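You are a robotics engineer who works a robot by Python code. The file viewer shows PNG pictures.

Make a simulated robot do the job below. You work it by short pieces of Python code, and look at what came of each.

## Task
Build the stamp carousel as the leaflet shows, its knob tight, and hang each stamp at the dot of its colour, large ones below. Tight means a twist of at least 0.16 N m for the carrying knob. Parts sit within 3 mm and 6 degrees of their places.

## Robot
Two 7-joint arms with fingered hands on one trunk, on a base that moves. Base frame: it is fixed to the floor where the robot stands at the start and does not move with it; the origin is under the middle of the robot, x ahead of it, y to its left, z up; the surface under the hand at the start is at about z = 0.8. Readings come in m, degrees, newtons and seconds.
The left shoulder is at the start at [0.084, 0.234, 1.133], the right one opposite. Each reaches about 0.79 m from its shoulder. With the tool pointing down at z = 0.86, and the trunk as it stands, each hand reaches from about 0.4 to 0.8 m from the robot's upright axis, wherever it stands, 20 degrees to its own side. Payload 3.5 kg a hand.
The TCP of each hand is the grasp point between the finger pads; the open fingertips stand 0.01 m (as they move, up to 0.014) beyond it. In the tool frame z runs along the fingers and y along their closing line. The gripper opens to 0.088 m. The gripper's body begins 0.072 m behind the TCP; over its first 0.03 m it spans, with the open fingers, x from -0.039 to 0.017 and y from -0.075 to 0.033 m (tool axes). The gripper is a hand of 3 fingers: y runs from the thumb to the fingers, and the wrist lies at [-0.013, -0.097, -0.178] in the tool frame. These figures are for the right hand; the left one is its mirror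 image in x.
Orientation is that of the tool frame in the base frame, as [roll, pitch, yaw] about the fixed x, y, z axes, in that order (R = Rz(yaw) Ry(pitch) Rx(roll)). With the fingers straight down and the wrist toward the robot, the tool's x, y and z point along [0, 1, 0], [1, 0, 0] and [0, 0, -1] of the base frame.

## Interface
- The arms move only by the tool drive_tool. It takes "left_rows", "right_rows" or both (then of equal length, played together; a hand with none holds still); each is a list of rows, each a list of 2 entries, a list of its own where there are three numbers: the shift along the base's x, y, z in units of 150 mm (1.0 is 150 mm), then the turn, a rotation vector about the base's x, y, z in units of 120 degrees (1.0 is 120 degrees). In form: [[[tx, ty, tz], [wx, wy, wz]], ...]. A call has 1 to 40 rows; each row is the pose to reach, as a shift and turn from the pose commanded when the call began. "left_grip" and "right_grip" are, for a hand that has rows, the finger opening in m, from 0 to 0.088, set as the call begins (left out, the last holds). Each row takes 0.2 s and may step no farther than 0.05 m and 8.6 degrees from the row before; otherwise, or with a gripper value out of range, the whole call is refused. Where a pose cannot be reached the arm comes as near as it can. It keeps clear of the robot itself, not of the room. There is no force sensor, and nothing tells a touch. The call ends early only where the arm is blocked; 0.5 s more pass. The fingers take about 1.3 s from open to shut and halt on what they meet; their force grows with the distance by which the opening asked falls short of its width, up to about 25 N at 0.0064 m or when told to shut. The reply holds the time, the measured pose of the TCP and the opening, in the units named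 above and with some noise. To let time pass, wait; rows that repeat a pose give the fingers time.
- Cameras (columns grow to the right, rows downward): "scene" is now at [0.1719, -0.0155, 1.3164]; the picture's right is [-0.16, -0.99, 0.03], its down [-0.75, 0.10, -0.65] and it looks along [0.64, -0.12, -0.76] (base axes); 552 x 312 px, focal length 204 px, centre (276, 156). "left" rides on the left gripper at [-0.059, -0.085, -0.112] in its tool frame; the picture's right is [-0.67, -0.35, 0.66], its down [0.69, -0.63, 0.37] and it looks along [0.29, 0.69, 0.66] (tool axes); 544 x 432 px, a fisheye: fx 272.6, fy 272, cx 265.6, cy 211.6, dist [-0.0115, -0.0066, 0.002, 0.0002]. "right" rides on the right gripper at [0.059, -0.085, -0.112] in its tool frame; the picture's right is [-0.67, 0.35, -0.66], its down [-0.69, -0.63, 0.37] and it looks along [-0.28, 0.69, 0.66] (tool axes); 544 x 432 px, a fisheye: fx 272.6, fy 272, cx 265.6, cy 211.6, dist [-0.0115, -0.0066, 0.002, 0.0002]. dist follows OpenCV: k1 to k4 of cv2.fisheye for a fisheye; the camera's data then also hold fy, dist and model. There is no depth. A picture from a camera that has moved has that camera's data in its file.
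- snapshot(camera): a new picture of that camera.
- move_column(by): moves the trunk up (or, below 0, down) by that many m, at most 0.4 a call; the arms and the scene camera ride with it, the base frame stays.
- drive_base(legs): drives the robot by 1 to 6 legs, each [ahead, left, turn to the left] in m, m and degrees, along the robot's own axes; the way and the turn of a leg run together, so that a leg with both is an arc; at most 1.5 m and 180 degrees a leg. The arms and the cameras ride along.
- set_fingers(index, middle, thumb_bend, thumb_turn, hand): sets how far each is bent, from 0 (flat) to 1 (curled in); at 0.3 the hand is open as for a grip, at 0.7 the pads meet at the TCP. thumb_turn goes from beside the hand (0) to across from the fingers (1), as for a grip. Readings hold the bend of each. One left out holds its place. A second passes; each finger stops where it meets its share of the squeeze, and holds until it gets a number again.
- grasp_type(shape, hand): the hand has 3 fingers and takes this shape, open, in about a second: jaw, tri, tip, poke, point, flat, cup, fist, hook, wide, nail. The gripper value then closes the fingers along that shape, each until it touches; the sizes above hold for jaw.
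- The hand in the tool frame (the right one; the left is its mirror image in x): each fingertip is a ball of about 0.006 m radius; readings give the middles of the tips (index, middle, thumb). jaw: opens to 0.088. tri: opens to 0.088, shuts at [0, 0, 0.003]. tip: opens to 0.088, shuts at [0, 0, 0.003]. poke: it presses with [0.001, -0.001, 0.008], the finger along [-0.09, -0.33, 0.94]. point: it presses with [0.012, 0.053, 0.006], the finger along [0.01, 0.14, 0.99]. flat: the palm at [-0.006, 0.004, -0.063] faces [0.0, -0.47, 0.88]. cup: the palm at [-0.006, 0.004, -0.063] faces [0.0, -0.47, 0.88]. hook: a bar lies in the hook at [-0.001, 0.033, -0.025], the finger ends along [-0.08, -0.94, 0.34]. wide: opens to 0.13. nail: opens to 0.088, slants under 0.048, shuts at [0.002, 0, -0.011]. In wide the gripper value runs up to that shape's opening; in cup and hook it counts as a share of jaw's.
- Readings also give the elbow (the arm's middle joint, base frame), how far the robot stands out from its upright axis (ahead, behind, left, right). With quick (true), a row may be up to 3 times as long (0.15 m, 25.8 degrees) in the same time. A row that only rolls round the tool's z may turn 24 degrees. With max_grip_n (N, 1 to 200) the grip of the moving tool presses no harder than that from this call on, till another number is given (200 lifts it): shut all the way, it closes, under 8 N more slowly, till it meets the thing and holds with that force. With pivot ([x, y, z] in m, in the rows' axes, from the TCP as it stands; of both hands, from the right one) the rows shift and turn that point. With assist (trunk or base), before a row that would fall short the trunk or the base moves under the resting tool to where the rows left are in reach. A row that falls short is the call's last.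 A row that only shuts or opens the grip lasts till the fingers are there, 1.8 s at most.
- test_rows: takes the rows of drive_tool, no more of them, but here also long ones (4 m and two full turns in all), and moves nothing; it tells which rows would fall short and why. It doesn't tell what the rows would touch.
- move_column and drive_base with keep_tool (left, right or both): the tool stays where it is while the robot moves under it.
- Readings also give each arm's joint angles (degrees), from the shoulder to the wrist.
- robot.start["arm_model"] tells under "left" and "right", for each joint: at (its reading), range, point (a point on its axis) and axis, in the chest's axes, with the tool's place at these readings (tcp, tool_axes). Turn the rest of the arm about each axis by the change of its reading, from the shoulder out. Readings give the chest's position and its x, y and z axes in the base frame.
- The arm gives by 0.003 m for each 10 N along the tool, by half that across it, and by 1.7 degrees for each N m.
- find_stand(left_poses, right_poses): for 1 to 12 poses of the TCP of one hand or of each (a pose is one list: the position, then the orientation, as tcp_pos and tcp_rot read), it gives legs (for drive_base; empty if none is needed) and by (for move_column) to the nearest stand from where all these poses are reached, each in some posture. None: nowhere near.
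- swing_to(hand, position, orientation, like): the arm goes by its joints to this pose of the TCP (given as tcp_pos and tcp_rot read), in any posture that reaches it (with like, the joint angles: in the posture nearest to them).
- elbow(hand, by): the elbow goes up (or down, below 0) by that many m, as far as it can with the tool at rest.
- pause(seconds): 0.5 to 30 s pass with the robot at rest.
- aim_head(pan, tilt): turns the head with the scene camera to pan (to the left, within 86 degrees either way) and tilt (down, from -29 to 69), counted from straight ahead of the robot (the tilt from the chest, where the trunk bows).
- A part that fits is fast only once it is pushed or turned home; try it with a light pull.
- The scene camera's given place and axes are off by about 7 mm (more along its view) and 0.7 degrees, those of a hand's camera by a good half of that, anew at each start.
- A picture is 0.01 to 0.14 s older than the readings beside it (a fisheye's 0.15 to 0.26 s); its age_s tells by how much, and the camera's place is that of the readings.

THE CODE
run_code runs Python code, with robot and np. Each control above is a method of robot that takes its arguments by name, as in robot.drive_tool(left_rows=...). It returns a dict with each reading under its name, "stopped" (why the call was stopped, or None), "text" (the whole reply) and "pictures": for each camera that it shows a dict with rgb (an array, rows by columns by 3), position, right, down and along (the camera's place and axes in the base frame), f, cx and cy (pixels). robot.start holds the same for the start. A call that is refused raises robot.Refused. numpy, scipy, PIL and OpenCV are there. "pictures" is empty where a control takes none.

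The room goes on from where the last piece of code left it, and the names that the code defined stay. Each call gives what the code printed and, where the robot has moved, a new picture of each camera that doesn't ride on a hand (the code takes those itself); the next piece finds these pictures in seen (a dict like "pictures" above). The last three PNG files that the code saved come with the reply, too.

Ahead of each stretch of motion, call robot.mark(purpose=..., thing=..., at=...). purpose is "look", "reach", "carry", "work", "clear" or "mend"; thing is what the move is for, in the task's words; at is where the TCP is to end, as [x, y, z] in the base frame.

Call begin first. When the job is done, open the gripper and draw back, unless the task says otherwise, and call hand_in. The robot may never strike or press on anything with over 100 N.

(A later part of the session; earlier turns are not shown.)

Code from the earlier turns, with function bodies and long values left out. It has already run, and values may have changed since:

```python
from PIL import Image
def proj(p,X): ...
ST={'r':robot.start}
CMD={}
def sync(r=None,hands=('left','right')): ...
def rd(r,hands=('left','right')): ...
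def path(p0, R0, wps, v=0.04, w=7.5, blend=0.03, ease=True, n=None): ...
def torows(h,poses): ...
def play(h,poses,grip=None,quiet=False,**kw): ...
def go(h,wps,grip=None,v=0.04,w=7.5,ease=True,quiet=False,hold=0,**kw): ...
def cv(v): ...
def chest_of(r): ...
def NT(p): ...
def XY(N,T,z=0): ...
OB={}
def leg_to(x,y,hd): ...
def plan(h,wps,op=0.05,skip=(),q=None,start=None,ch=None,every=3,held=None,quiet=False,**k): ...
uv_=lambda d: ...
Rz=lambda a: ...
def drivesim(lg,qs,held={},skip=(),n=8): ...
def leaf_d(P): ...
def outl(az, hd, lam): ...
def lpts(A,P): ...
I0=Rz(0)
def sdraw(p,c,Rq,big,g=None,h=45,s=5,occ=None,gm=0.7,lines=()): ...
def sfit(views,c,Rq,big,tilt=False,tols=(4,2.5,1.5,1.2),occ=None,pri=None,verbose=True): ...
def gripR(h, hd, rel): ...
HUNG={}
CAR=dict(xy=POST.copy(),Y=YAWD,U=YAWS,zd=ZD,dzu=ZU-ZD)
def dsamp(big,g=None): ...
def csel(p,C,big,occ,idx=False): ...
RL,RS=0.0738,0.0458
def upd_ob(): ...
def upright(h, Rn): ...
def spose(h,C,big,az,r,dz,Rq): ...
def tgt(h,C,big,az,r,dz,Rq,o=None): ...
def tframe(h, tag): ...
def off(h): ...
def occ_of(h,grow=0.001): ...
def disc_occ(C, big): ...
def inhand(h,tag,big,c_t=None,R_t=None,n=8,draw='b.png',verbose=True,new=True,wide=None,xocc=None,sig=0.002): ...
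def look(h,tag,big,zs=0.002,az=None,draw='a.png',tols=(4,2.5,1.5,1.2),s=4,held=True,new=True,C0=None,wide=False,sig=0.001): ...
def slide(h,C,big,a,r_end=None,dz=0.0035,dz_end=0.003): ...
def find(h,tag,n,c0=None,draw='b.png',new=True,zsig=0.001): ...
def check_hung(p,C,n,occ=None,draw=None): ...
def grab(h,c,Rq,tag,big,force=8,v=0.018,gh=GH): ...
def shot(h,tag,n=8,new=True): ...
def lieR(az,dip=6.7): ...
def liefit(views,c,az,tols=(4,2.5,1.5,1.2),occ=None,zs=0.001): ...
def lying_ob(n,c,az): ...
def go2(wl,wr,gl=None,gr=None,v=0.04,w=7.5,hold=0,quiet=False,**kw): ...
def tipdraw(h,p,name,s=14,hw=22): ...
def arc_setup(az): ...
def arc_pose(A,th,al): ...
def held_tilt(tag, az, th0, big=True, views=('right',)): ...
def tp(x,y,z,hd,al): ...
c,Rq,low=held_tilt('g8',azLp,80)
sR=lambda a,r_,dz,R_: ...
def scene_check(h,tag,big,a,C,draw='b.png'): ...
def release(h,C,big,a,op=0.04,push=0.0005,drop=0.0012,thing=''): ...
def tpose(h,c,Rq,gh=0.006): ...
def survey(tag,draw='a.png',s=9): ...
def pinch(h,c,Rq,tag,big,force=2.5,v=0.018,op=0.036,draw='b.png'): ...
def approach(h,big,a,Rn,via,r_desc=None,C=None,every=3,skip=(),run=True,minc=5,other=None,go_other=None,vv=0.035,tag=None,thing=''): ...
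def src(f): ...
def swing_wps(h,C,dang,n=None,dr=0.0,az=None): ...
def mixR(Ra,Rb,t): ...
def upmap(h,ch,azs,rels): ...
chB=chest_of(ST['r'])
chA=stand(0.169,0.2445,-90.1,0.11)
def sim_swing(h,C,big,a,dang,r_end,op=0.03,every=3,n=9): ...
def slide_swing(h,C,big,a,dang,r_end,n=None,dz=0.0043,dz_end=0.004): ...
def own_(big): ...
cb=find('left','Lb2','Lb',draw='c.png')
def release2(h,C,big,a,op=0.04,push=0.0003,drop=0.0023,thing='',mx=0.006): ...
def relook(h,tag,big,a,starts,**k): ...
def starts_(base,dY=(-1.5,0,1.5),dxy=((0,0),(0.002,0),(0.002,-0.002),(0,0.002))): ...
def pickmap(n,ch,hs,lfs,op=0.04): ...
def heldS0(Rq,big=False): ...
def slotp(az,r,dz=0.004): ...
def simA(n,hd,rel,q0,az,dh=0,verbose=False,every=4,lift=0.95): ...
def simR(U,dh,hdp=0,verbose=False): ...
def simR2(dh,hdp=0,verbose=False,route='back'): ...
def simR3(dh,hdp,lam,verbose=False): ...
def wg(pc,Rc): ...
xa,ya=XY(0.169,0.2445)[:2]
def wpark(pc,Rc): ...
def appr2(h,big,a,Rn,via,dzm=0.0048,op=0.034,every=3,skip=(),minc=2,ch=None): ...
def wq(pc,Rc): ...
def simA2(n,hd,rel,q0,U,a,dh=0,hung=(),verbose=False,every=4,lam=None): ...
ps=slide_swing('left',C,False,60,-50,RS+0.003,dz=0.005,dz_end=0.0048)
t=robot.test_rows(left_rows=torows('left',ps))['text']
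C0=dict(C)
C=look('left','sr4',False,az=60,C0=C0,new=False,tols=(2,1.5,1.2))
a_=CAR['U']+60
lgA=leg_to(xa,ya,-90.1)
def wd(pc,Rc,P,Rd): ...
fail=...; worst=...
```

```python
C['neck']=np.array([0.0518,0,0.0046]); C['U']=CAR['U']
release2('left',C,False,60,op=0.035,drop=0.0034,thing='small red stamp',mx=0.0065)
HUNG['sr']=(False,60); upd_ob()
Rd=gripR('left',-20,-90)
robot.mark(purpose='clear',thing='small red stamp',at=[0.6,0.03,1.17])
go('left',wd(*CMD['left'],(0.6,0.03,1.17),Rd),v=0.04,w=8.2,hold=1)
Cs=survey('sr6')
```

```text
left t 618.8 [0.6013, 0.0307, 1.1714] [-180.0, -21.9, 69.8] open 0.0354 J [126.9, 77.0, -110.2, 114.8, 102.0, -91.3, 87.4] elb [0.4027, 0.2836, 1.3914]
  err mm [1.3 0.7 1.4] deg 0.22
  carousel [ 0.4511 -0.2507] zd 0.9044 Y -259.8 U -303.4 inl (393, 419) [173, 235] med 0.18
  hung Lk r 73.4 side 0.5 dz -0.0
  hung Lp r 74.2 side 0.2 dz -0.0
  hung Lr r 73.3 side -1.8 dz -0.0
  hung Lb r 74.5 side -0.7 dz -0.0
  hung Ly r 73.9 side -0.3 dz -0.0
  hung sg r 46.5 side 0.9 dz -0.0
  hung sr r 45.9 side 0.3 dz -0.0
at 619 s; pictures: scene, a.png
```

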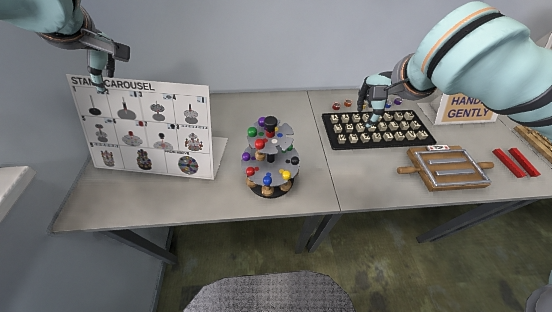

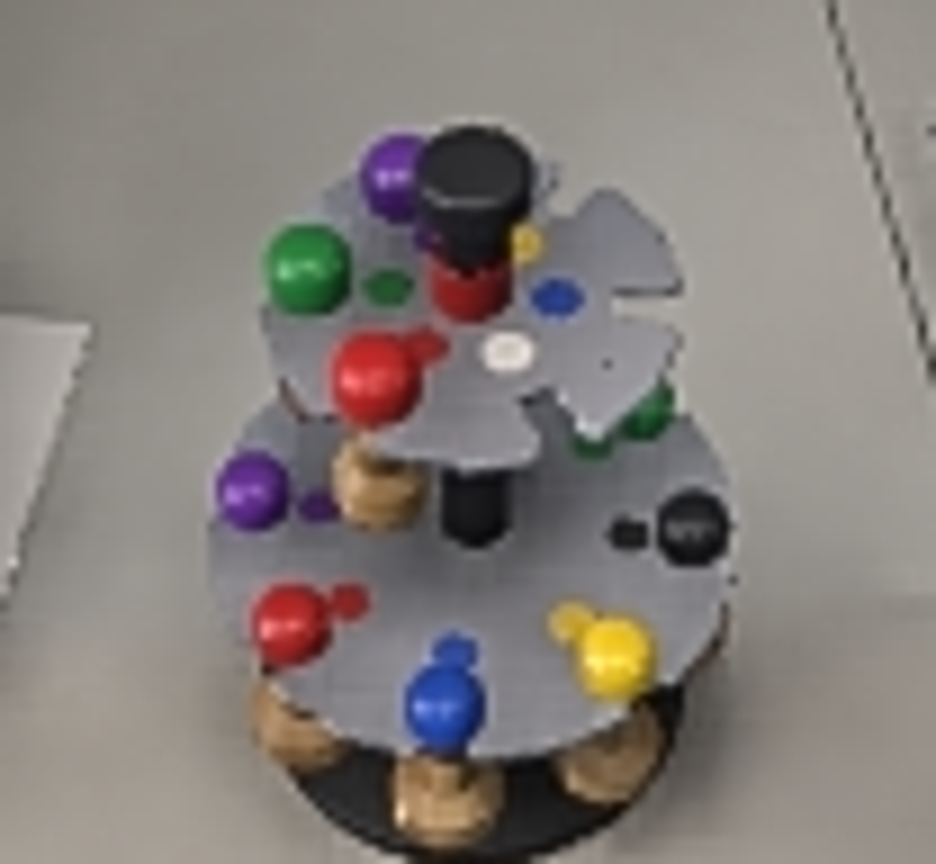

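```python
CAR.update(Y=Cs['Y'],U=Cs['U']); upd_ob()
print(ST['r']['text'][ST['r']['text'].index('trunk travel'):])
print(chest_of(ST['r']), chB, chA)
lgA=leg_to(xa,ya,-90.1); print(lgA)
drivesim(lgA,{'left':np.array(ST['r']['left_joint angles']),'right':np.array(ST['r']['right_joint angles'])})
```

```text
trunk travel left (down, up): [-0.286, 0.169]
robot x, y, heading: [0.0293, -0.0213, -25.3]
stands out: [0.541, 0.26, 0.513, 0.553]
chest position: [0.0256, -0.0216, 1.2109]
chest axes: [[0.903, -0.4223, -0.0792], [0.4237, 0.9058, 0.0002], [0.0717, -0.0337, 0.9969]]
head pan, tilt: [-4.9, 47.9]
(array([ 0.0256, -0.0216,  1.2109]), array([[ 0.903 ,  0.4237,  0.0717],
       [-0.4223,  0.9058, -0.0337],
       [-0.0792,  0.0002,  0.9969]])) (array([ 0.0224, -0.0186,  1.2287]), array([[ 0.9039,  0.4237,  0.0585],
       [-0.4229,  0.9058, -0.0264],
       [-0.0641, -0.0009,  0.9979]])) (array([0.2555, 0.1567, 1.2331]), array([[ 0.0053,  1.    , -0.0004],
       [-0.9975,  0.0052, -0.0699],
       [-0.0699,  0.0008,  0.9976]]))
[-0.025388824272349304, 0.2993684836111706, -64.8]
0.00 [ 0.04 -0.01] [[(124, 'wall', 24), (162, 'leaf', 0)], [(157, 'd_on', 0), (174, 'knob', 0)]] leg 0.13 wall 0.41
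0.12 [0.04 0.03] [[(121, 'wall', 24), (131, 'leaf', 0)], [(182, 'd_on', 0), (204, 'knob', 0)]] leg 0.16 wall 0.34
0.25 [0.04 0.07] [[(109, 'leaf', 0), (126, 'wall', 24)], [(209, 'd_on', 0), (234, 'knob', 0)]] leg 0.19 wall 0.28
0.38 [0.05 0.1 ] [[(97, 'leaf', 0), (139, 'wall', 24)], [(235, 'd_on', 0), (263, 'knob', 0)]] leg 0.21 wall 0.22
0.50 [0.07 0.14] [[(95, 'leaf', 0), (160, 'wall', 24)], [(262, 'd_on', 0), (292, 'knob', 0)]] leg 0.23 wall 0.17
0.62 [0.09 0.17] [[(108, 'leaf', 2), (174, 'hsp', 2)], [(287, 'd_on', 0), (315, 'hLy', 0)]] leg 0.25 wall 0.13
0.75 [0.11 0.2 ] [[(132, 'leaf', 2), (157, 'hsp', 2)], [(312, 'd_on', 0), (335, 'hLy', 0)]] leg 0.25 wall 0.10
0.88 [0.14 0.22] [[(145, 'knob', 2), (148, 'hsp', 2)], [(335, 'd_on', 0), (350, 'hsr', 17)]] leg 0.20 wall 0.08
1.00 [0.17 0.24] [[(140, 'knob', 2), (150, 'hsp', 2)], [(351, 'd_on', 17), (360, 'hsr', 17)]] leg 0.14 wall 0.07
at 619 s; pictures: none, as the robot has not moved
```

```python
robot.mark(purpose='reach',thing='small white stamp behind the leaflet',at=[0.57,-0.365,1.17])
r=robot.drive_base(legs=[[round(x,4) for x in lgA]]); ST['r']=r; sync(r)
print(r['stopped']); print(r['text'][r['text'].index('trunk travel'):])
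print(np.round(NT([*r['robot x, y, heading'][:2],0]),3))
robot.mark(purpose='look',thing='carousel',at=[float(x) for x in r['left_tcp_pos']])
r=robot.aim_head(pan=50,tilt=44); ST['r']=r
rd(r)
```

```text
None
trunk travel left (down, up): [-0.286, 0.168]
robot x, y, heading: [0.2518, 0.1548, -90.4]
stands out: [0.541, 0.26, 0.514, 0.552]
chest position: [0.2553, 0.1525, 1.2098]
chest axes: [[-0.0017, -0.9969, -0.0792], [1.0, -0.0017, -0.0003], [0.0002, -0.0792, 0.9969]]
head pan, tilt: [-4.9, 47.9]
[0.163 0.246 0.   ]
left t 624.2 [0.5438, -0.3483, 1.1703] [179.9, -21.9, 4.6] open 0.0354 J [126.8, 77.0, -110.2, 114.9, 101.8, -91.3, 87.3] elb [0.6907, -0.059, 1.3905]
right t 624.2 [0.035, -0.276, 1.1194] [-179.9, -0.1, 0.0] open 0.0365 J [59.8, 70.9, -30.6, 133.0, 105.7, -118.4, 106.5] elb [-0.2304, -0.0797, 1.201]
at 624 s; pictures: scene
```

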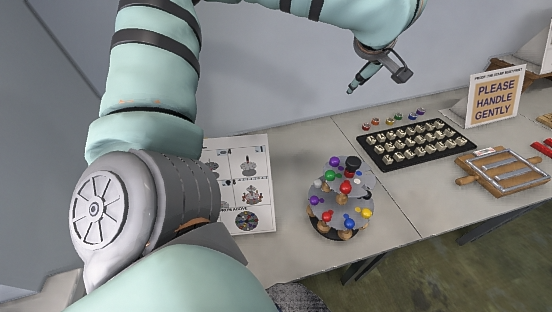

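```python
Cs=survey('A1')
p=shot('left','A1',8)
Image.fromarray(p['rgb'].astype(np.uint8)).resize((1088,864),Image.BICUBIC).save('b.png')
src(leaf_d)
chA=chest_of(ST['r'])
print(CMD['left'][0],np.round(CMD['left'][1].as_euler('xyz',degrees=True),1))
```

```text
carousel [ 0.4514 -0.2506] zd 0.9040 Y -260.0 U -303.4 inl (357, 378) [157, 210] med 0.20
  hung Lp r 73.4 side -0.1 dz -0.0
  hung Lw r 72.7 side -1.0 dz -0.0
  hung Lr r 72.4 side -1.0 dz -0.0
  hung Lb r 74.6 side 0.1 dz -0.0
  hung Ly r 73.7 side -0.8 dz -0.0
  hung sp r 45.6 side 1.4 dz -0.0
  hung sg r 46.6 side 0.1 dz -0.0
  hung sr r 43.9 side 0.2 dz -0.0
leaf_d : np c_ P LBR - LN @ P None None 2 [] [] u, P LBR - LD @ w np maximum|self np maximum|self w w LW - CALL 0 CALL dw np hypot|self seg_d u np array|self 0 0.803 CALL np array|self 0.148 1.067 CALL CALL dw CALL 0.003 - sheet np hypot|self seg_d u np array|self 0 0.803 CALL np array|self 0.19 0.803 CALL CALL dw CALL 0.002 - foot np array|self 0 0.8 0.128 1.03 0.165 0.8 CALL T_ np min|self range 3 CALL i to L3 i seg_d u, T_ i [] T_, i 1 + 3 % [] CALL to L2 i 0 CALL d np ones|self len P CALL bool CALL ins range 3 CALL to L6 i T_, i 1 + 3 % [] T_, i [] - e, ins e 0 [] u None None 1 [] T_, i [] 1 [] - * e 1 [] u None None 0 [] T_, i [] 0 [] - * - 0 < &= ins to L5 np maximum|self 0.085 w - w LW - 0.06 + CALL dw2 np where|self ins np where|self dw2 0 > dw2 np maximum|self d dw2 CALL CALL np hypot|self d np maximum|self dw2 0 CALL CALL CALL rib np minimum|self np minimum|self sheet, foot CALL rib CALL RET i
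[ 0.5443 -0.3483  1.1701] [179.9 -21.9   4.6]
at 624 s; pictures: a.png, b.png
```

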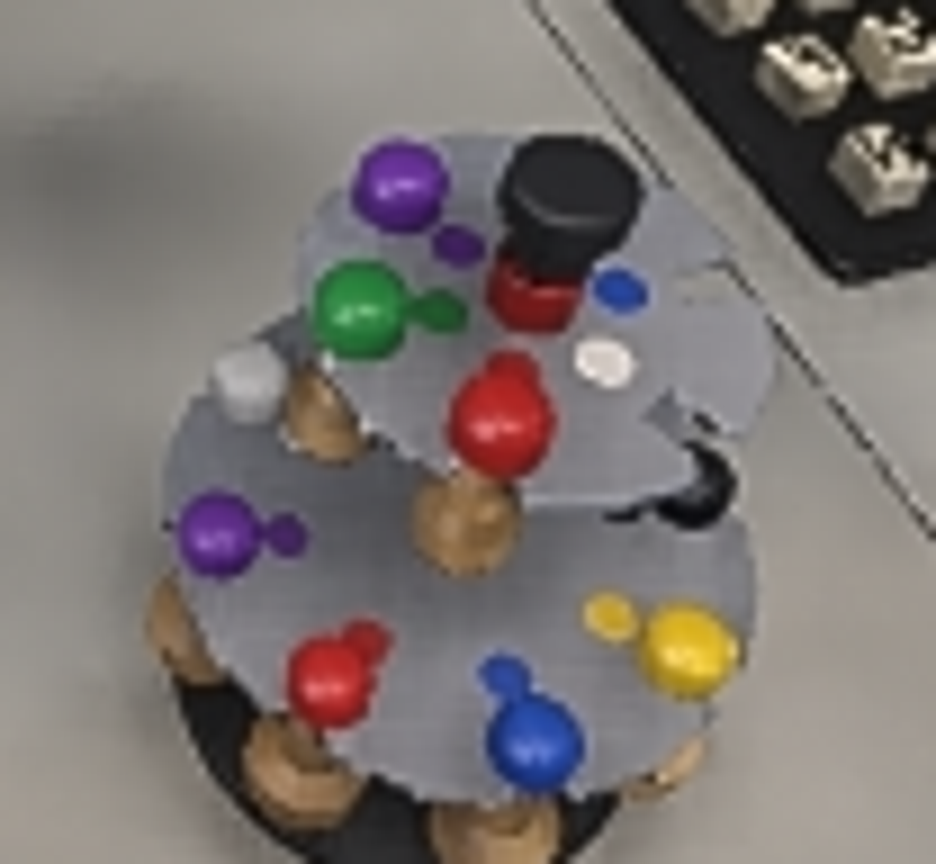

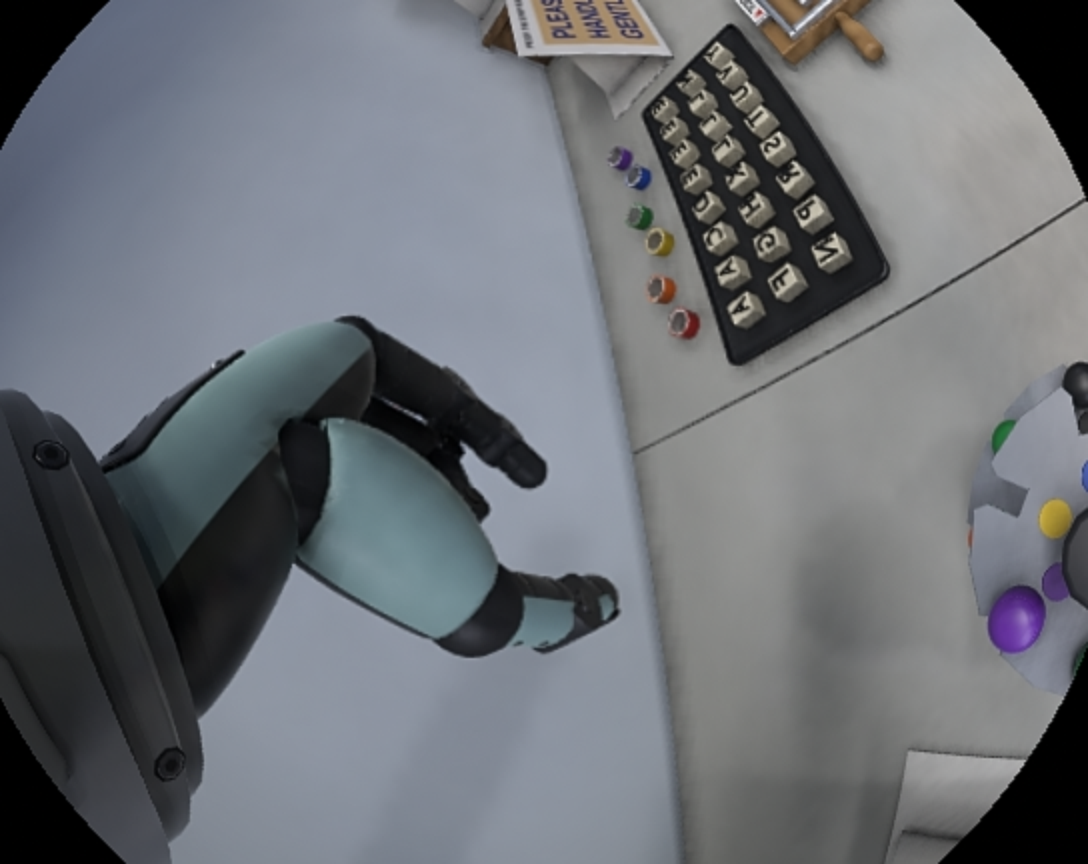

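```python
G=lambda h_,lam=22:outl(h_-90,h_,lam)
for hd in (45,55):
    Rl=G(hd); X=tpose('left',[*OB['sw'][0],0.849],Rl)[0]; pl=X+[0,0,0.036]
    w=[(np.array([0.70,-0.29,1.12]),G(-60),0.06),(np.array([0.83,-0.18,1.05]),G(-28),0.06),(np.array([0.925,-0.02,0.965]),G(15),0.06),(pl+[-0.005,-0.03,0.022],Rl,0.02),(pl,Rl)]
    print(plan('left',w+[(X,Rl)],op=0.036,skip=('sw',),every=4))
ps=path(*CMD['left'],w,v=0.04); print(len(ps), robot.test_rows(left_rows=torows('left',ps))['text'][:200])
```

```text
0 [ 0.562 -0.342  1.164]  [ 126   78 -111  115  101  -92   89] elbz 1.39 [(140, 'knob', 2), (144, 'hsp', 2)] arm (162, 'knob', 17) body 205
4 [ 0.635 -0.314  1.141]  [ 125   87 -116  118   99  -96   95] elbz 1.37 [(139, 'leaf', 2), (145, 'knob', 17)] arm (145, 'knob', 17) body 220
8 [ 0.705 -0.286  1.117]  [ 124   95 -120  118   96  -99   99] elbz 1.35 [(109, 'leaf', 2), (150, 'knob', 17)] arm (149, 'leaf', 14) body 243
12 [ 0.753 -0.245  1.091]  [ 122  102 -124  119   95 -104  107] elbz 1.33 [(95, 'leaf', 5), (159, 'hsp', 17)] arm (118, 'leaf', 14) body 257
16 [ 0.801 -0.204  1.065]  [ 120  109 -127  117   93 -106  113] elbz 1.31 [(87, 'leaf', 17), (143, 'back', 7)] arm (87, 'leaf', 17) body 279
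20 [ 0.841 -0.162  1.041]  [ 117  114 -129  115   92 -107  118] elbz 1.30 [(78, 'leaf', 17), (124, 'back', 6)] arm (78, 'leaf', 17) body 301
24 [ 0.867 -0.118  1.017]  [ 114  118 -132  113   93 -109  125] elbz 1.29 [(84, 'leaf', 15), (114, 'back', 6)] arm (84, 'leaf', 15) body 317
28 [ 0.893 -0.074  0.994]  [ 112  120 -134  109   94 -108  130] elbz 1.29 [(79, 'leaf', 15), (107, 'back', 6)] arm (79, 'leaf', 15) body 324
32 [ 0.919 -0.03   0.97 ]  [ 110  122 -138  103   96 -104  133] elbz 1.28 [(77, 'leaf', 30), (99, 'wall', 24)] arm (77, 'leaf', 30) body 324
36 [0.938 0.018 0.95 ]  [ 108  123 -142   97   98 -100  135] elbz 1.28 [(68, 'leaf', 29), (91, 'wall', 24)] arm (68, 'leaf', 29) body 322
40 [0.954 0.067 0.93 ]  [ 102  122 -146   90  103  -92  135] elbz 1.29 [(61, 'leaf', 29), (94, 'back', 17)] arm (61, 'leaf', 29) body 323
44 [0.968 0.115 0.906]  [  85  115 -146   83  112  -75  129] elbz 1.29 [(55, 'leaf', 29), (60, 'wall', 7)] arm (55, 'leaf', 29) body 325
48 [0.971 0.134 0.857]  [  66  103 -146   78  120  -56  123] elbz 1.27 [(33, 'leaf', 29), (42, 'wall', 7)] arm (33, 'leaf', 29) body 330
(array([  66.4737,  102.5528, -145.9317,   77.8244,  119.7801,  -55.8366,  122.5357]), (33, 'leaf', 29), np.False_)
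0 [ 0.563 -0.341  1.164]  [ 126   78 -111  115  101  -92   89] elbz 1.39 [(140, 'knob', 2), (144, 'hsp', 2)] arm (162, 'knob', 17) body 205
4 [ 0.636 -0.314  1.141]  [ 125   87 -116  118   99  -96   95] elbz 1.37 [(139, 'leaf', 2), (144, 'knob', 17)] arm (144, 'knob', 17) body 220
8 [ 0.706 -0.285  1.117]  [ 124   96 -120  118   96  -99  100] elbz 1.35 [(108, 'leaf', 2), (150, 'knob', 17)] arm (149, 'leaf', 14) body 243
12 [ 0.754 -0.244  1.091]  [ 122  103 -124  119   95 -104  107] elbz 1.33 [(95, 'leaf', 5), (159, 'hsp', 17)] arm (118, 'leaf', 14) body 258
16 [ 0.803 -0.203  1.065]  [ 120  109 -127  117   93 -106  113] elbz 1.31 [(87, 'leaf', 17), (142, 'back', 7)] arm (87, 'leaf', 17) body 280
20 [ 0.842 -0.161  1.04 ]  [ 117  114 -129  115   93 -107  118] elbz 1.30 [(78, 'leaf', 17), (123, 'back', 6)] arm (78, 'leaf', 17) body 302
24 [ 0.868 -0.116  1.016]  [ 114  118 -132  113   93 -109  125] elbz 1.29 [(84, 'leaf', 15), (114, 'back', 6)] arm (84, 'leaf', 15) body 318
28 [ 0.894 -0.072  0.993]  [ 112  121 -134  109   94 -108  130] elbz 1.29 [(79, 'leaf', 15), (106, 'back', 6)] arm (79, 'leaf', 15) body 324
32 [ 0.921 -0.027  0.969]  [ 109  122 -138  102   96 -104  133] elbz 1.28 [(76, 'leaf', 30), (99, 'wall', 24)] arm (76, 'leaf', 30) body 323
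36 [0.935 0.011 0.953]  [ 108  122 -142   96  100 -101  136] elbz 1.28 [(72, 'leaf', 29), (96, 'wall', 24)] arm (72, 'leaf', 29) body 323
40 [0.948 0.048 0.938]  [ 105  121 -146   90  106  -97  138] elbz 1.29 [(69, 'leaf', 29), (90, 'back', 17)] arm (69, 'leaf', 29) body 324
44 [0.96  0.085 0.923]  [  92  115 -146   82  117  -86  135] elbz 1.29 [(69, 'back', 17), (71, 'leaf', 29)] arm (69, 'back', 17) body 326
48 [0.97  0.127 0.898]  [  76  109 -146   76  127  -72  127] elbz 1.29 [(46, 'wall', 7), (59, 'leaf', 29)] arm (59, 'leaf', 29) body 328
51 [0.971 0.134 0.857]  [  63   99 -146   71  135  -60  121] elbz 1.26 [(39, 'wall', 7), (43, 'leaf', 28)] arm (43, 'leaf', 28) body 330
(array([  63.2147,   99.2108, -145.9411,   71.411 ,  135.332 ,  -60.2288,  120.5281]), (39, 'wall', 7), np.False_)
23 every row is in reach
left fingertips at the last pose, as now bent (base frame): [[0.983, 0.154, 0.89], [0.976, 0.127, 0.933], [0.956, 0.116, 0.89]]
at 624 s; pictures: scene
```

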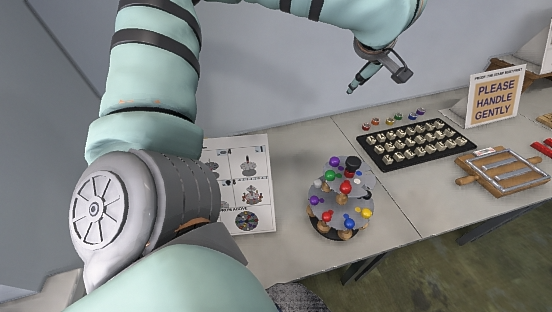

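```python
robot.mark(purpose='reach',thing='small white stamp',at=[float(x) for x in pl])
r=go('left',w,v=0.036,w=7,hold=2)
print(ST['r']['chest position'],ST['r']['chest axes'])
cw=find('left','sw1','sw',draw='c.png')
p=cv('Lsw1')
Image.fromarray(p['rgb'].astype(np.uint8)).resize((1088,864),Image.BICUBIC).save('b.png')
```

```text
left t 630.2 [0.9706, 0.1324, 0.8922] [-179.8, -22.3, 145.1] open 0.0354 J [66.3, 108.7, -138.2, 75.7, 127.6, -70.3, 125.6] elb [0.7858, 0.0893, 1.2817]
  err mm [-0.7 -1.9 -0.6] deg 0.39
[0.2547, 0.1532, 1.2103] [[-0.0017, -0.9969, -0.0783], [1.0, -0.0017, -0.0011], [0.0009, -0.0783, 0.9969]]
  stamp [0.9696 0.1334 0.8513] tilt [ 0. -0.] n 145 inl 131 med 0.30
  off [3.2 0.4 0.7]
at 630 s; pictures: scene, c.png, b.png
```

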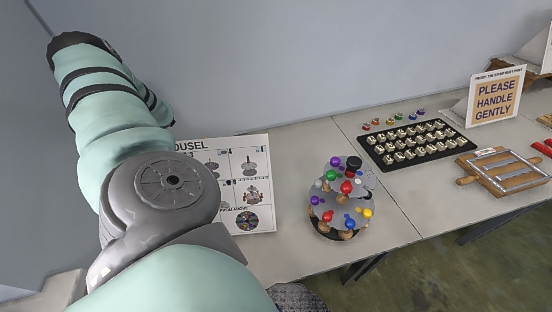

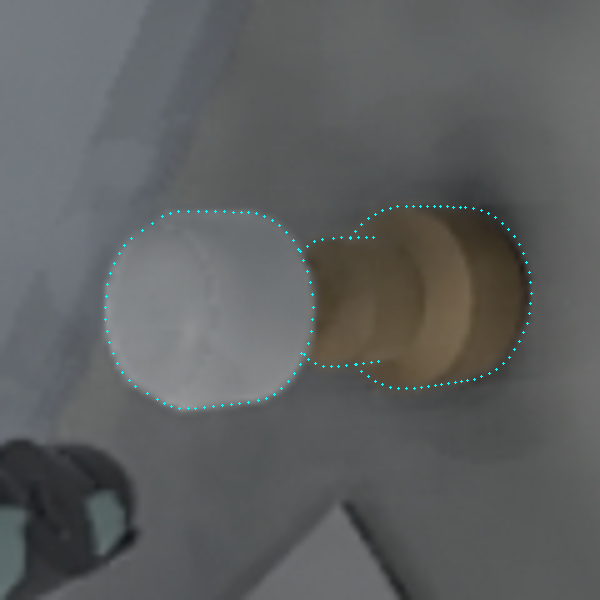

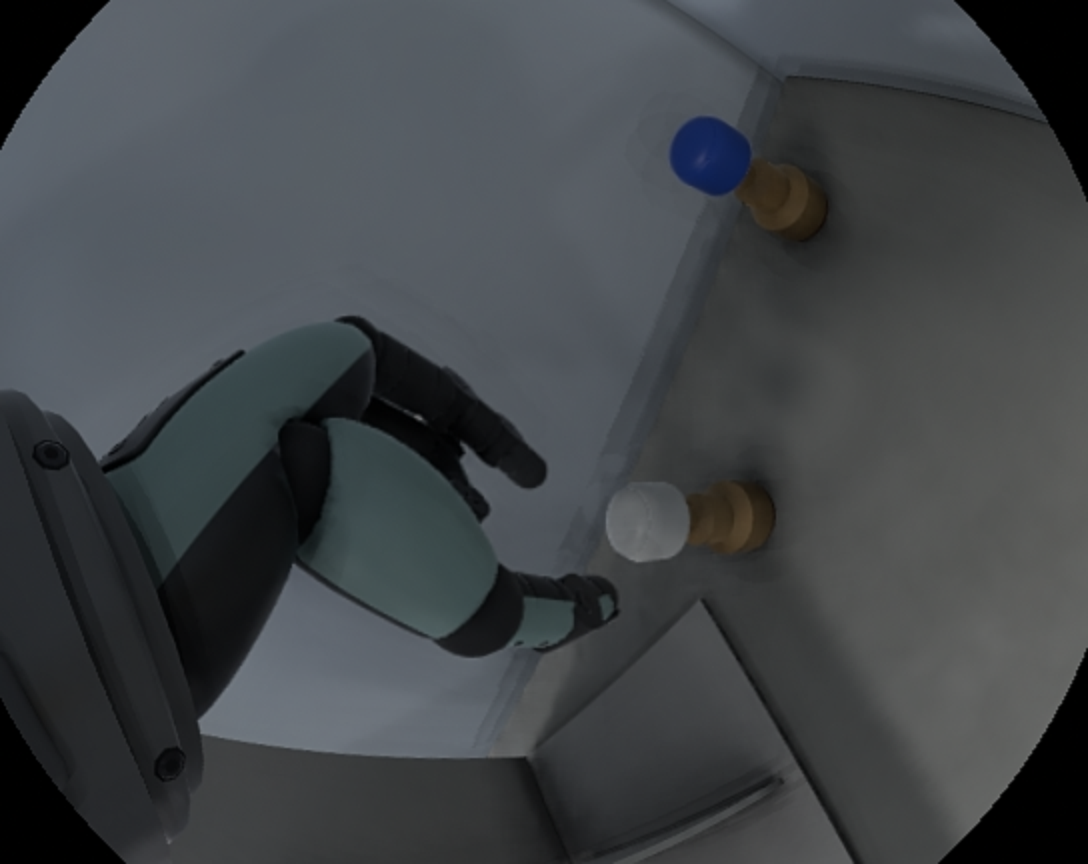

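```python
p=shot('left','sw1b',24)
oc=occ_of('left')
pe=dict(p); g=p['rgb'].astype(float); pe['rgb']=np.clip((g-15)*2.1,0,255)
for zs in (0.0002,0.001,0.005):
    c1=find('left','sw1b','sw',c0=cw,draw=None,new=False,zsig=zs)
c,_=sfit(pe,cw,I0,False,occ=oc,tols=(2,1.5,1.2))
Image.fromarray(sdraw(pe,c,I0,False,occ=oc,h=50,s=9)).save('c.png')
cb=find('left','sw1b','sb',draw='b.png',new=False,zsig=0.003)
print(np.round(NT(cb),3))
```

```text
stamp [0.9693 0.1345 0.85  ] tilt [ 0. -0.] n 145 inl 126 med 0.38
  off [3.2 0.4 0.7]
  stamp [0.9696 0.1334 0.8513] tilt [ 0. -0.] n 146 inl 131 med 0.29
  off [3.2 0.4 0.7]
  stamp [0.9696 0.1332 0.8515] tilt [ 0. -0.] n 146 inl 136 med 0.27
  off [3.2 0.4 0.7]
Traceback (most recent call last):
  File "code347", line 6, in <module>
    c,_=sfit(pe,cw,I0,False,occ=oc,tols=(2,1.5,1.2))
        ~~~~^^^^^^^^^^^^^^^^^^^^^^^^^^^^^^^^^^^^^^^^
  File "code220", line 10, in sfit
    D=[(p,sedges(p,c,Rq,P,tol,occ)) for p in views]; D=[(p,lpts(e[0],P)[0],e[1],e[2]) for p,e in D if e is not None]
          ~~~~~~^^^^^^^^^^^^^^^^^^
  File "code216", line 38, in sedges
    A=lsamp(p,c,Rq,P,occ)
  File "code216", line 12, in lsamp
    o=Rq.inv().apply(p['position']-c); A=[]; a0=np.arctan2(o[1],o[0]); ro=np.hypot(*o[:2])
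                     ~^^^^^^^^^^^^
TypeError: string indices must be integers, not 'str'
at 630 s; pictures: none, as the robot has not moved
```

```python
c,_=sfit([pe],cw,I0,False,occ=oc,tols=(2,1.5,1.2))
Image.fromarray(sdraw(pe,c,I0,False,occ=oc,h=50,s=9)).save('c.png')
cb=find('left','sw1b','sb',draw='b.png',new=False,zsig=0.003)
print(np.round(NT(cb),3))
```

```text
stamp [0.9696 0.1333 0.8515] tilt [ 0. -0.] n 146 inl 134 med 0.29
  stamp [1.0886 0.1206 0.8491] tilt [-0.  0.] n 149 inl 139 med 0.22
  off [3.2 0.4 0.7]
[0.937 0.568 0.849]
at 630 s; pictures: c.png, b.png
```

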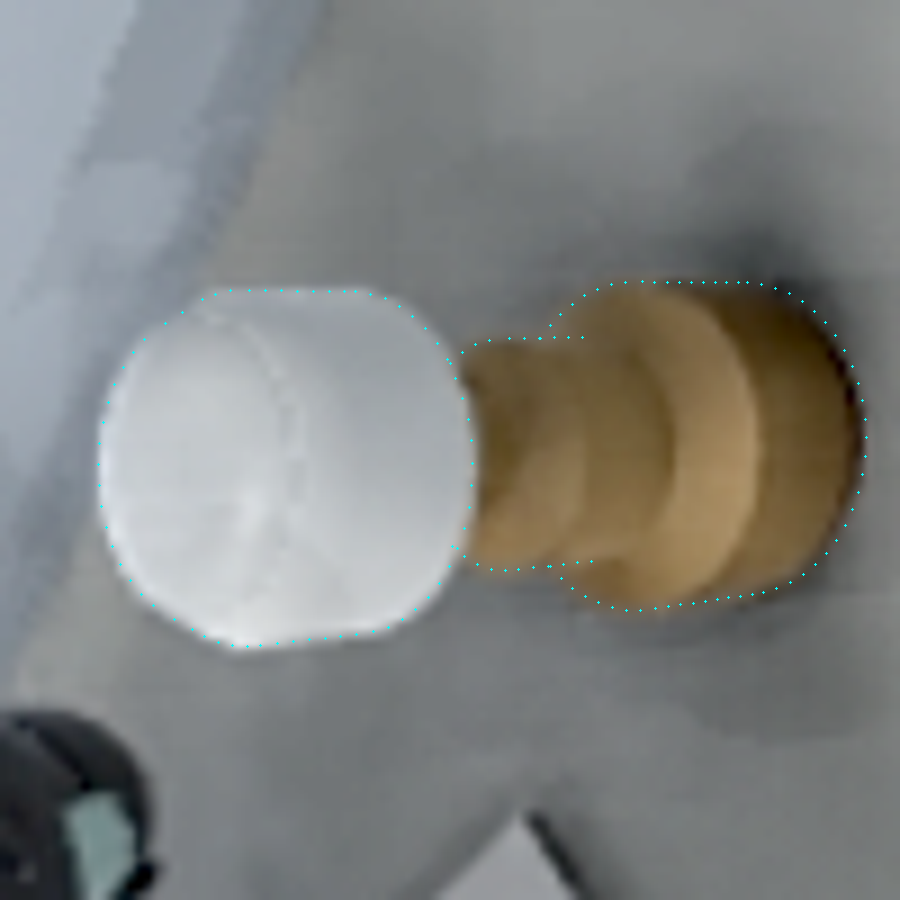

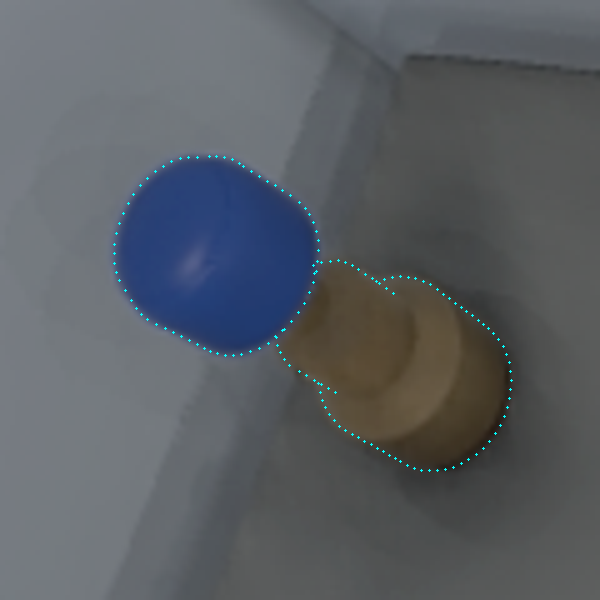

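```python
OB['sb']=(np.array([1.0886,0.1206]),)+tuple(OB['sb'][1:])
robot.mark(purpose='reach',thing='small white stamp',at=[0.9695,0.134,0.858])
pinch('left',np.array([0.9695,0.134,0.8508]),Rl,'sw2',False)
OB.pop('sw')
az=(CAR['U']+120)%360
Rn=G(az+90+8); Ri=upright('left',Rn)
p0=CMD['left'][0]
def GR(h_,t): return mixR(G(h_),Rz(h_-(az+98))*Ri,t)
via=[(p0+[0,0,0.02],Rl,0.012),(p0+[-0.012,-0.045,0.075],G(48),0.04),(np.array([0.925,-0.02,0.975]),GR(15,0.3),0.06),(np.array([0.83,-0.18,1.055]),GR(-28,0.6),0.06),(np.array([0.68,-0.30,1.11]),GR(-60,1),0.06),(slotp(275,0.085,0.085),GR(-76,1),0.04),(slotp(215,0.10,0.06),Ri,0.03)]
sv=CAR['xy'].copy(); CAR['xy']=sv+0.003*uv_(az)[:2]
wl,Ri,ok=appr2('left',False,120,Rn,via,every=4,op=0.033)
CAR['xy']=sv
print(ok)
```

```text
held: tilt [ 0.2 -0.9] grip centre in tool [-0.7 -0.5  1.2] tips (r,z) [[17.6, 4.3], [8.7, 48.3], [16.8, 6.6]] 0.0237
  tips from the grip centre (tool axes) [[0.6, 17.5, 1.8], [0.6, -16.8, -0.1]]
0 [0.974 0.135 0.871]  [  55  103 -132   72  131  -66  124] elbz 1.27 [(10, 'table', 32), (35, 'leaf', 32)] arm (48, 'leaf', 29) body 331
4 [0.959 0.08  0.938]  [  69  116 -122   86  116  -86  135] elbz 1.31 [(76, 'back', 17), (77, 'table', 32)] arm (76, 'back', 17) body 324
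8 [0.945 0.04  0.953]  [  72  118 -117   94  108  -91  135] elbz 1.31 [(83, 'leaf', 30), (91, 'table', 32)] arm (83, 'leaf', 30) body 322
12 [0.932 0.    0.967]  [  75  119 -113  100  102  -95  133] elbz 1.31 [(85, 'leaf', 30), (95, 'sy', 32)] arm (85, 'leaf', 30) body 322
16 [ 0.912 -0.042  0.986]  [  77  119 -108  106   99  -98  131] elbz 1.31 [(84, 'leaf', 15), (93, 'sy', 32)] arm (84, 'leaf', 15) body 322
20 [ 0.886 -0.086  1.008]  [  80  118 -104  111   97 -103  128] elbz 1.31 [(85, 'leaf', 15), (112, 'back', 6)] arm (85, 'leaf', 15) body 322
24 [ 0.859 -0.131  1.03 ]  [  84  115 -100  114   96 -105  122] elbz 1.31 [(86, 'leaf', 17), (120, 'back', 6)] arm (86, 'leaf', 17) body 312
28 [ 0.833 -0.175  1.053]  [  87  112  -97  116   95 -105  115] elbz 1.31 [(84, 'leaf', 17), (129, 'back', 7)] arm (84, 'leaf', 17) body 298
32 [ 0.78  -0.22   1.073]  [  90  106  -94  118   97 -108  112] elbz 1.31 [(99, 'leaf', 17), (160, 'back', 7)] arm (99, 'leaf', 17) body 271
36 [ 0.724 -0.265  1.094]  [  94   99  -91  118   98 -109  108] elbz 1.31 [(99, 'leaf', 5), (145, 'knob', 17)] arm (124, 'leaf', 14) body 250
40 [ 0.645 -0.306  1.11 ]  [  98   88  -88  118  101 -111  107] elbz 1.32 [(119, 'knob', 17), (125, 'leaf', 2)] arm (119, 'knob', 17) body 223
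44 [ 0.488 -0.331  1.109]  [ 104   64  -89  115  107 -118  120] elbz 1.33 [(38, 'd_on', 32), (57, 'hsp', 32)] arm (119, 'knob', 14) body 176
48 [ 0.369 -0.308  1.083]  [ 106   47  -89  115  107 -118  127] elbz 1.33 [(29, 'd_on', 32), (70, 'knob', 32)] arm (125, 'knob', 13) body 142
52 [ 0.362 -0.266  1.047]  [ 106   44  -94  123  107 -118  139] elbz 1.32 [(17, 'd_on', 32), (62, 'fsr', 32)] arm (100, 'knob', 13) body 118
55 [ 0.375 -0.247  1.028]  [ 105   45  -97  128  104 -118  143] elbz 1.31 [(6, 'd_on', 34), (40, 'fsr', 32)] arm (80, 'knob', 13) body 103
worst (6, 'd_on', 34) in slot (14, 'hsr', 2) [ 103.   50.  -96.  131.  101. -118.  141.] False every row is in reach
True
at 632 s; pictures: scene, b.png
```

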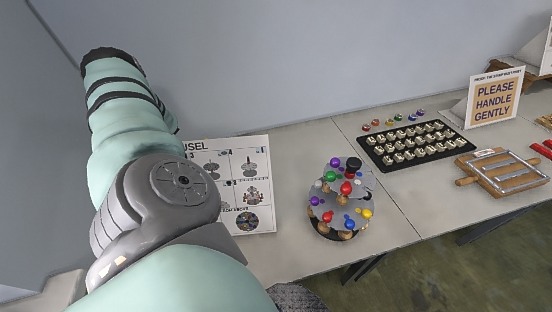

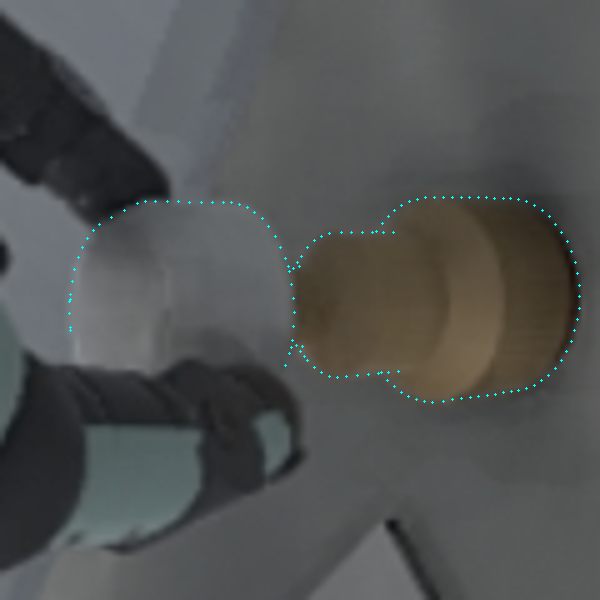

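```python
robot.mark(purpose='carry',thing='small white stamp',at=[float(x) for x in wl[-1][0]])
ps=path(*CMD['left'],wl,v=0.034,w=6.5); print(len(ps))
go('left',wl,v=0.034,w=6.5,hold=2)
C=look('left','sw3',False,az=120,wide=True)
print(C)
```

```text
37
left t 641.1 [0.3743, -0.2469, 1.0283] [-178.8, -21.7, 4.1] open 0.0208 J [102.4, 45.3, -93.2, 129.0, 106.4, -123.3, 145.5] elb [0.58, -0.1847, 1.2989]
  err mm [-0.3 -0.1  0.4] deg 0.2
  carousel [ 0.4521 -0.2503] zd 0.9048 Y -260.1 U -303.1 inl (209, 228) [138, 79] med 0.18
  held: tilt [1.6 0. ] grip centre in tool [-0.2 -0.   2. ] tips (r,z) [[17.7, 4.2], [12.6, 50.6], [16.5, 6.0]] 0.0208
  neck: r 75.9 side 1.3 mm, head over disc 4.1 mm off [-1.4  0.7 -0.6]
{'xy': array([ 0.4521, -0.2503]), 'Y': np.float64(-260.1447417812459), 'U': np.float64(-303.1264305670487), 'zd': np.float64(0.9047865819849515), 'dzu': np.float64(0.11172085035348768), 'q': (209, 228), 'neck': array([0.0759, 0.0013, 0.0041])}
at 641 s; pictures: scene, a.png
```

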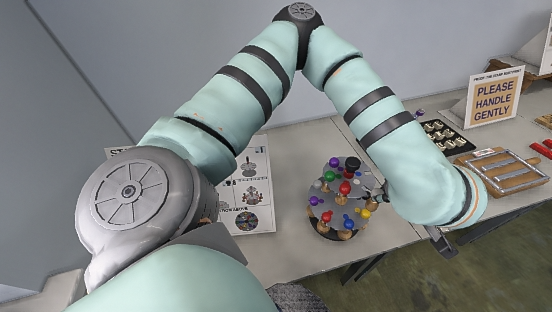

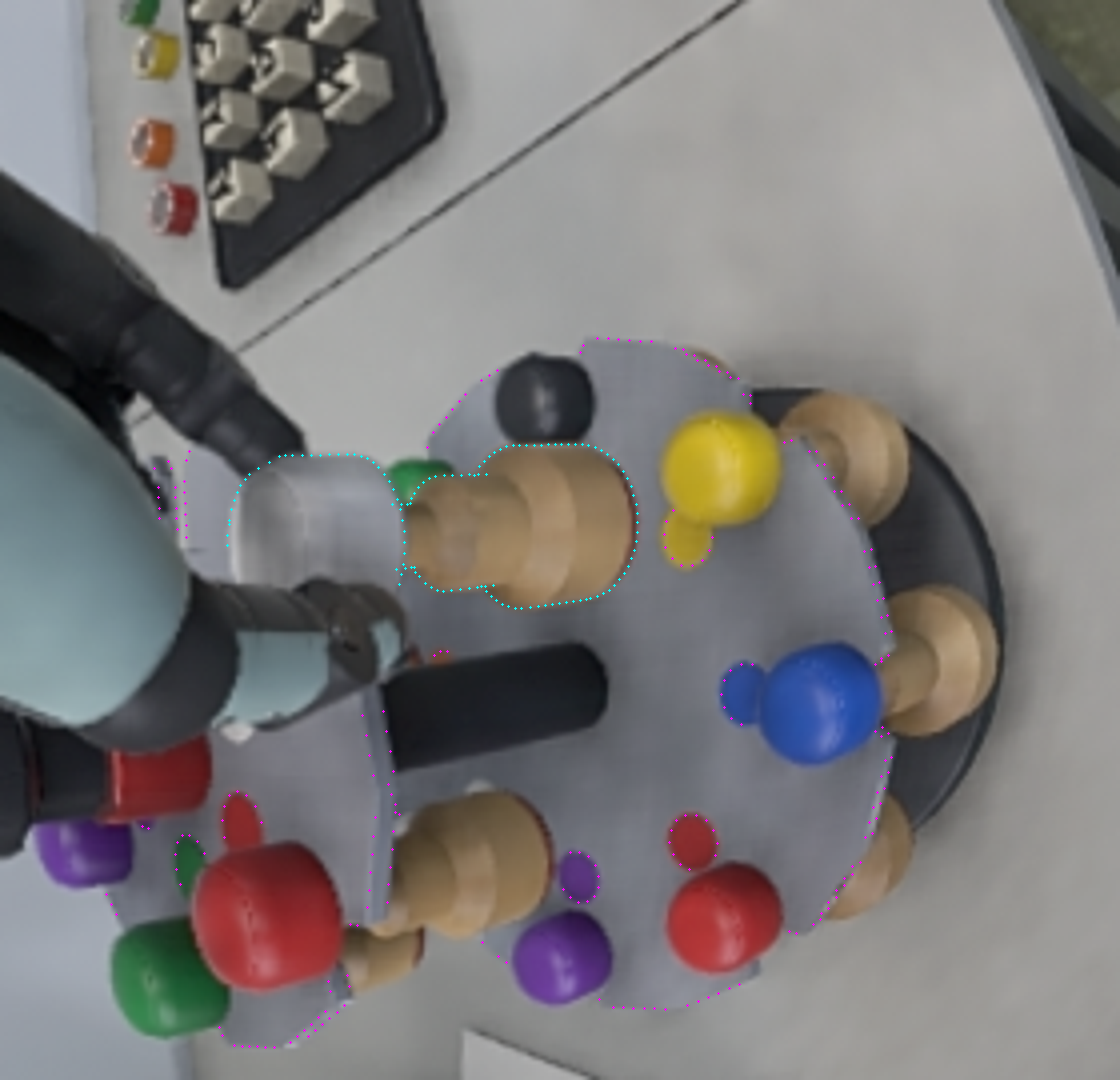

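```python
robot.mark(purpose='carry',thing='small white stamp',at=[0.403,-0.248,1.028])
slide('left',C,False,120,r_end=RS+0.0005,dz=0.0047,dz_end=0.0043)
C=look('left','sw4',False,az=120,C0=C,wide=True)
scene_check('left','sw4',False,120,C)
print(C)
```

```text
carousel [ 0.4547 -0.25  ] zd 0.9048 Y -260.0 U -303.1 inl (219, 228) [137, 80] med 0.18
  held: tilt [1.5 0.1] grip centre in tool [-0.4 -0.1  1.9] tips (r,z) [[17.8, 4.1], [12.1, 50.7], [16.5, 6.0]] 0.0208
  neck: r 47.9 side 0.2 mm, head over disc 3.7 mm off [-2.6  0.6 -0.1]
  carousel [ 0.4511 -0.25  ] zd 0.9048 Y -260.2 U -302.7 inl (266, 284) [150, 123] med 0.19
  scene: neck r 45.7 side -0.7
{'xy': array([ 0.4547, -0.25  ]), 'Y': np.float64(-260.0123912712688), 'U': np.float64(-303.05043836526033), 'zd': np.float64(0.9048309201650786), 'dzu': np.float64(0.11172085035348768), 'q': (219, 228), 'neck': array([0.0479, 0.0002, 0.0037])}
at 642 s; pictures: scene, a.png, b.png
```

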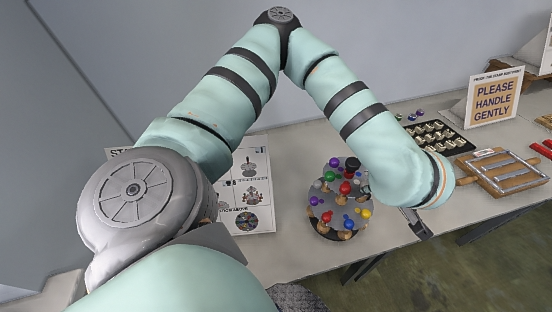

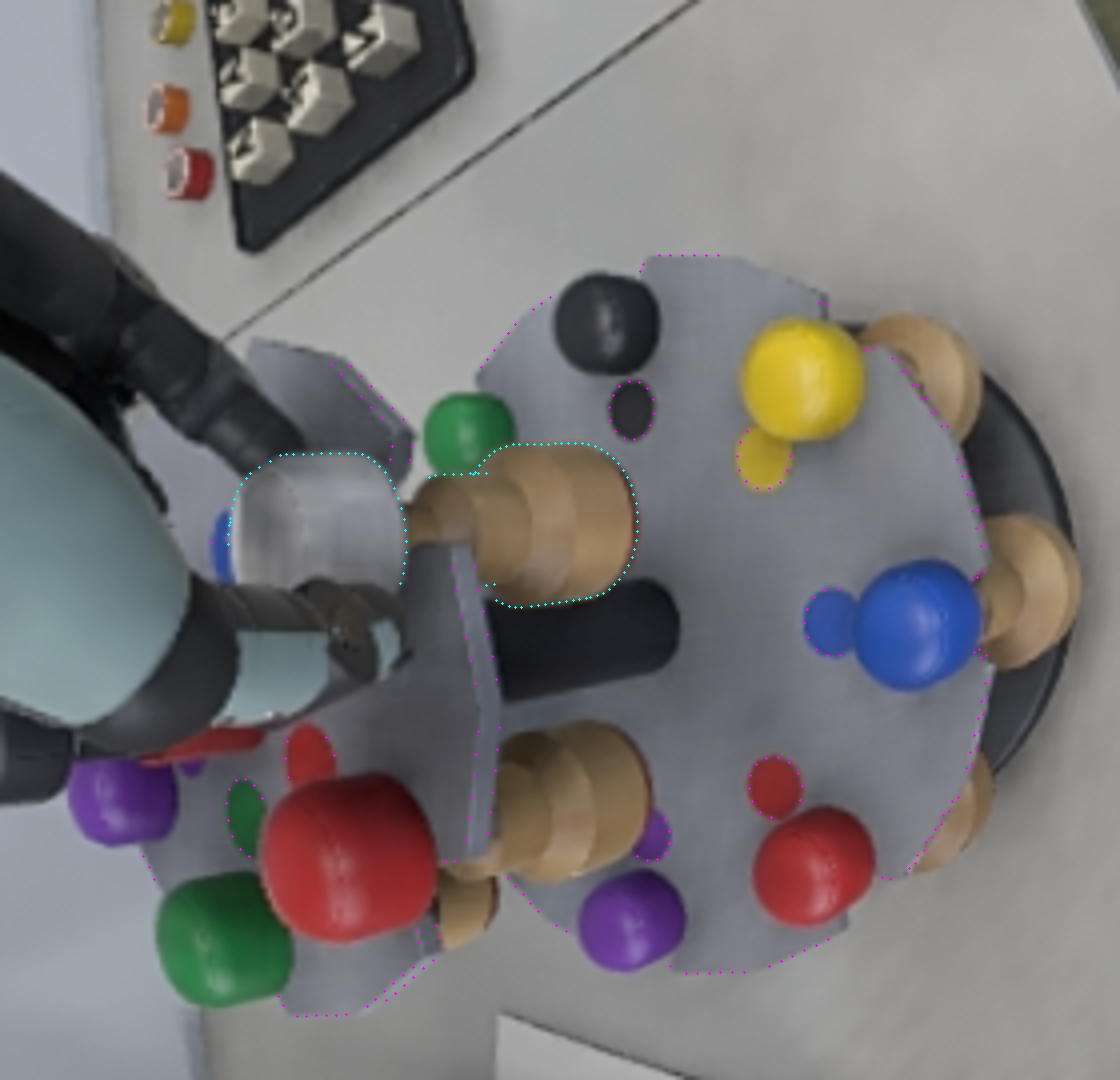

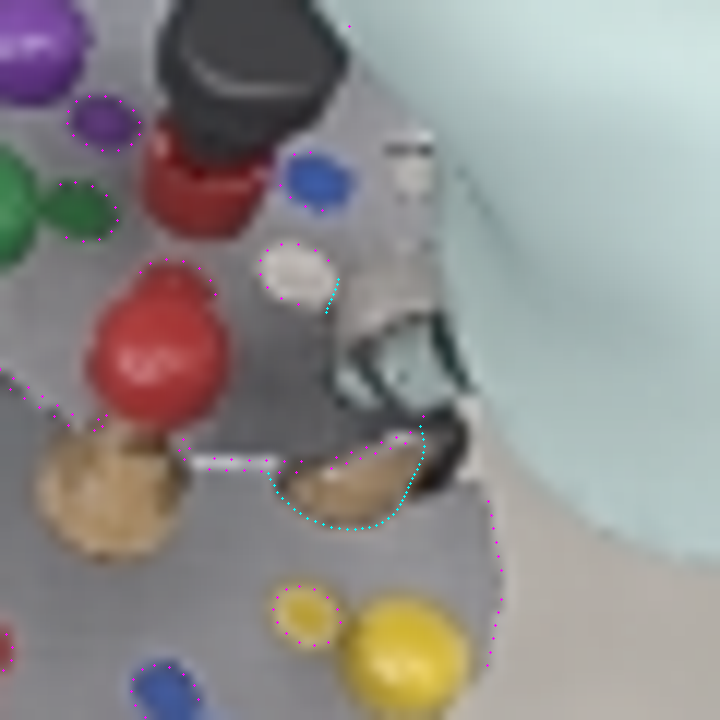

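```python
p=cv('Lsw1b')
from PIL import ImageDraw
g=np.clip((p['rgb'].astype(float)-15)*2.2,0,255).astype(np.uint8)
s=4; x0,y0,x1,y1=270,0,544,220
im=Image.fromarray(g[y0:y1,x0:x1]).resize(((x1-x0)*s,(y1-y0)*s),Image.BICUBIC); d=ImageDraw.Draw(im)
def W(N,T,z): return np.array([*XY(N,T)[:2],z])
def dl(A,B,col):
    for t in np.linspace(0,1,40):
        u=proj(p,A+(B-A)*t); x,y=(u[0]-x0+0.5)*s,(u[1]-y0+0.5)*s
        d.ellipse([x-1,y-1,x+1,y+1],fill=col)
dl(W(0.998,0.612,0.801),W(0.998,0.612,1.0),'red')
dl(W(0.998,0.612,0.801),W(0.998,0.3,0.801),'red')
dl(W(0.998,0.612,0.801),W(0.7,0.612,0.801),'red')
im.save('a.png')
```

```text
at 642 s; pictures: a.png
```

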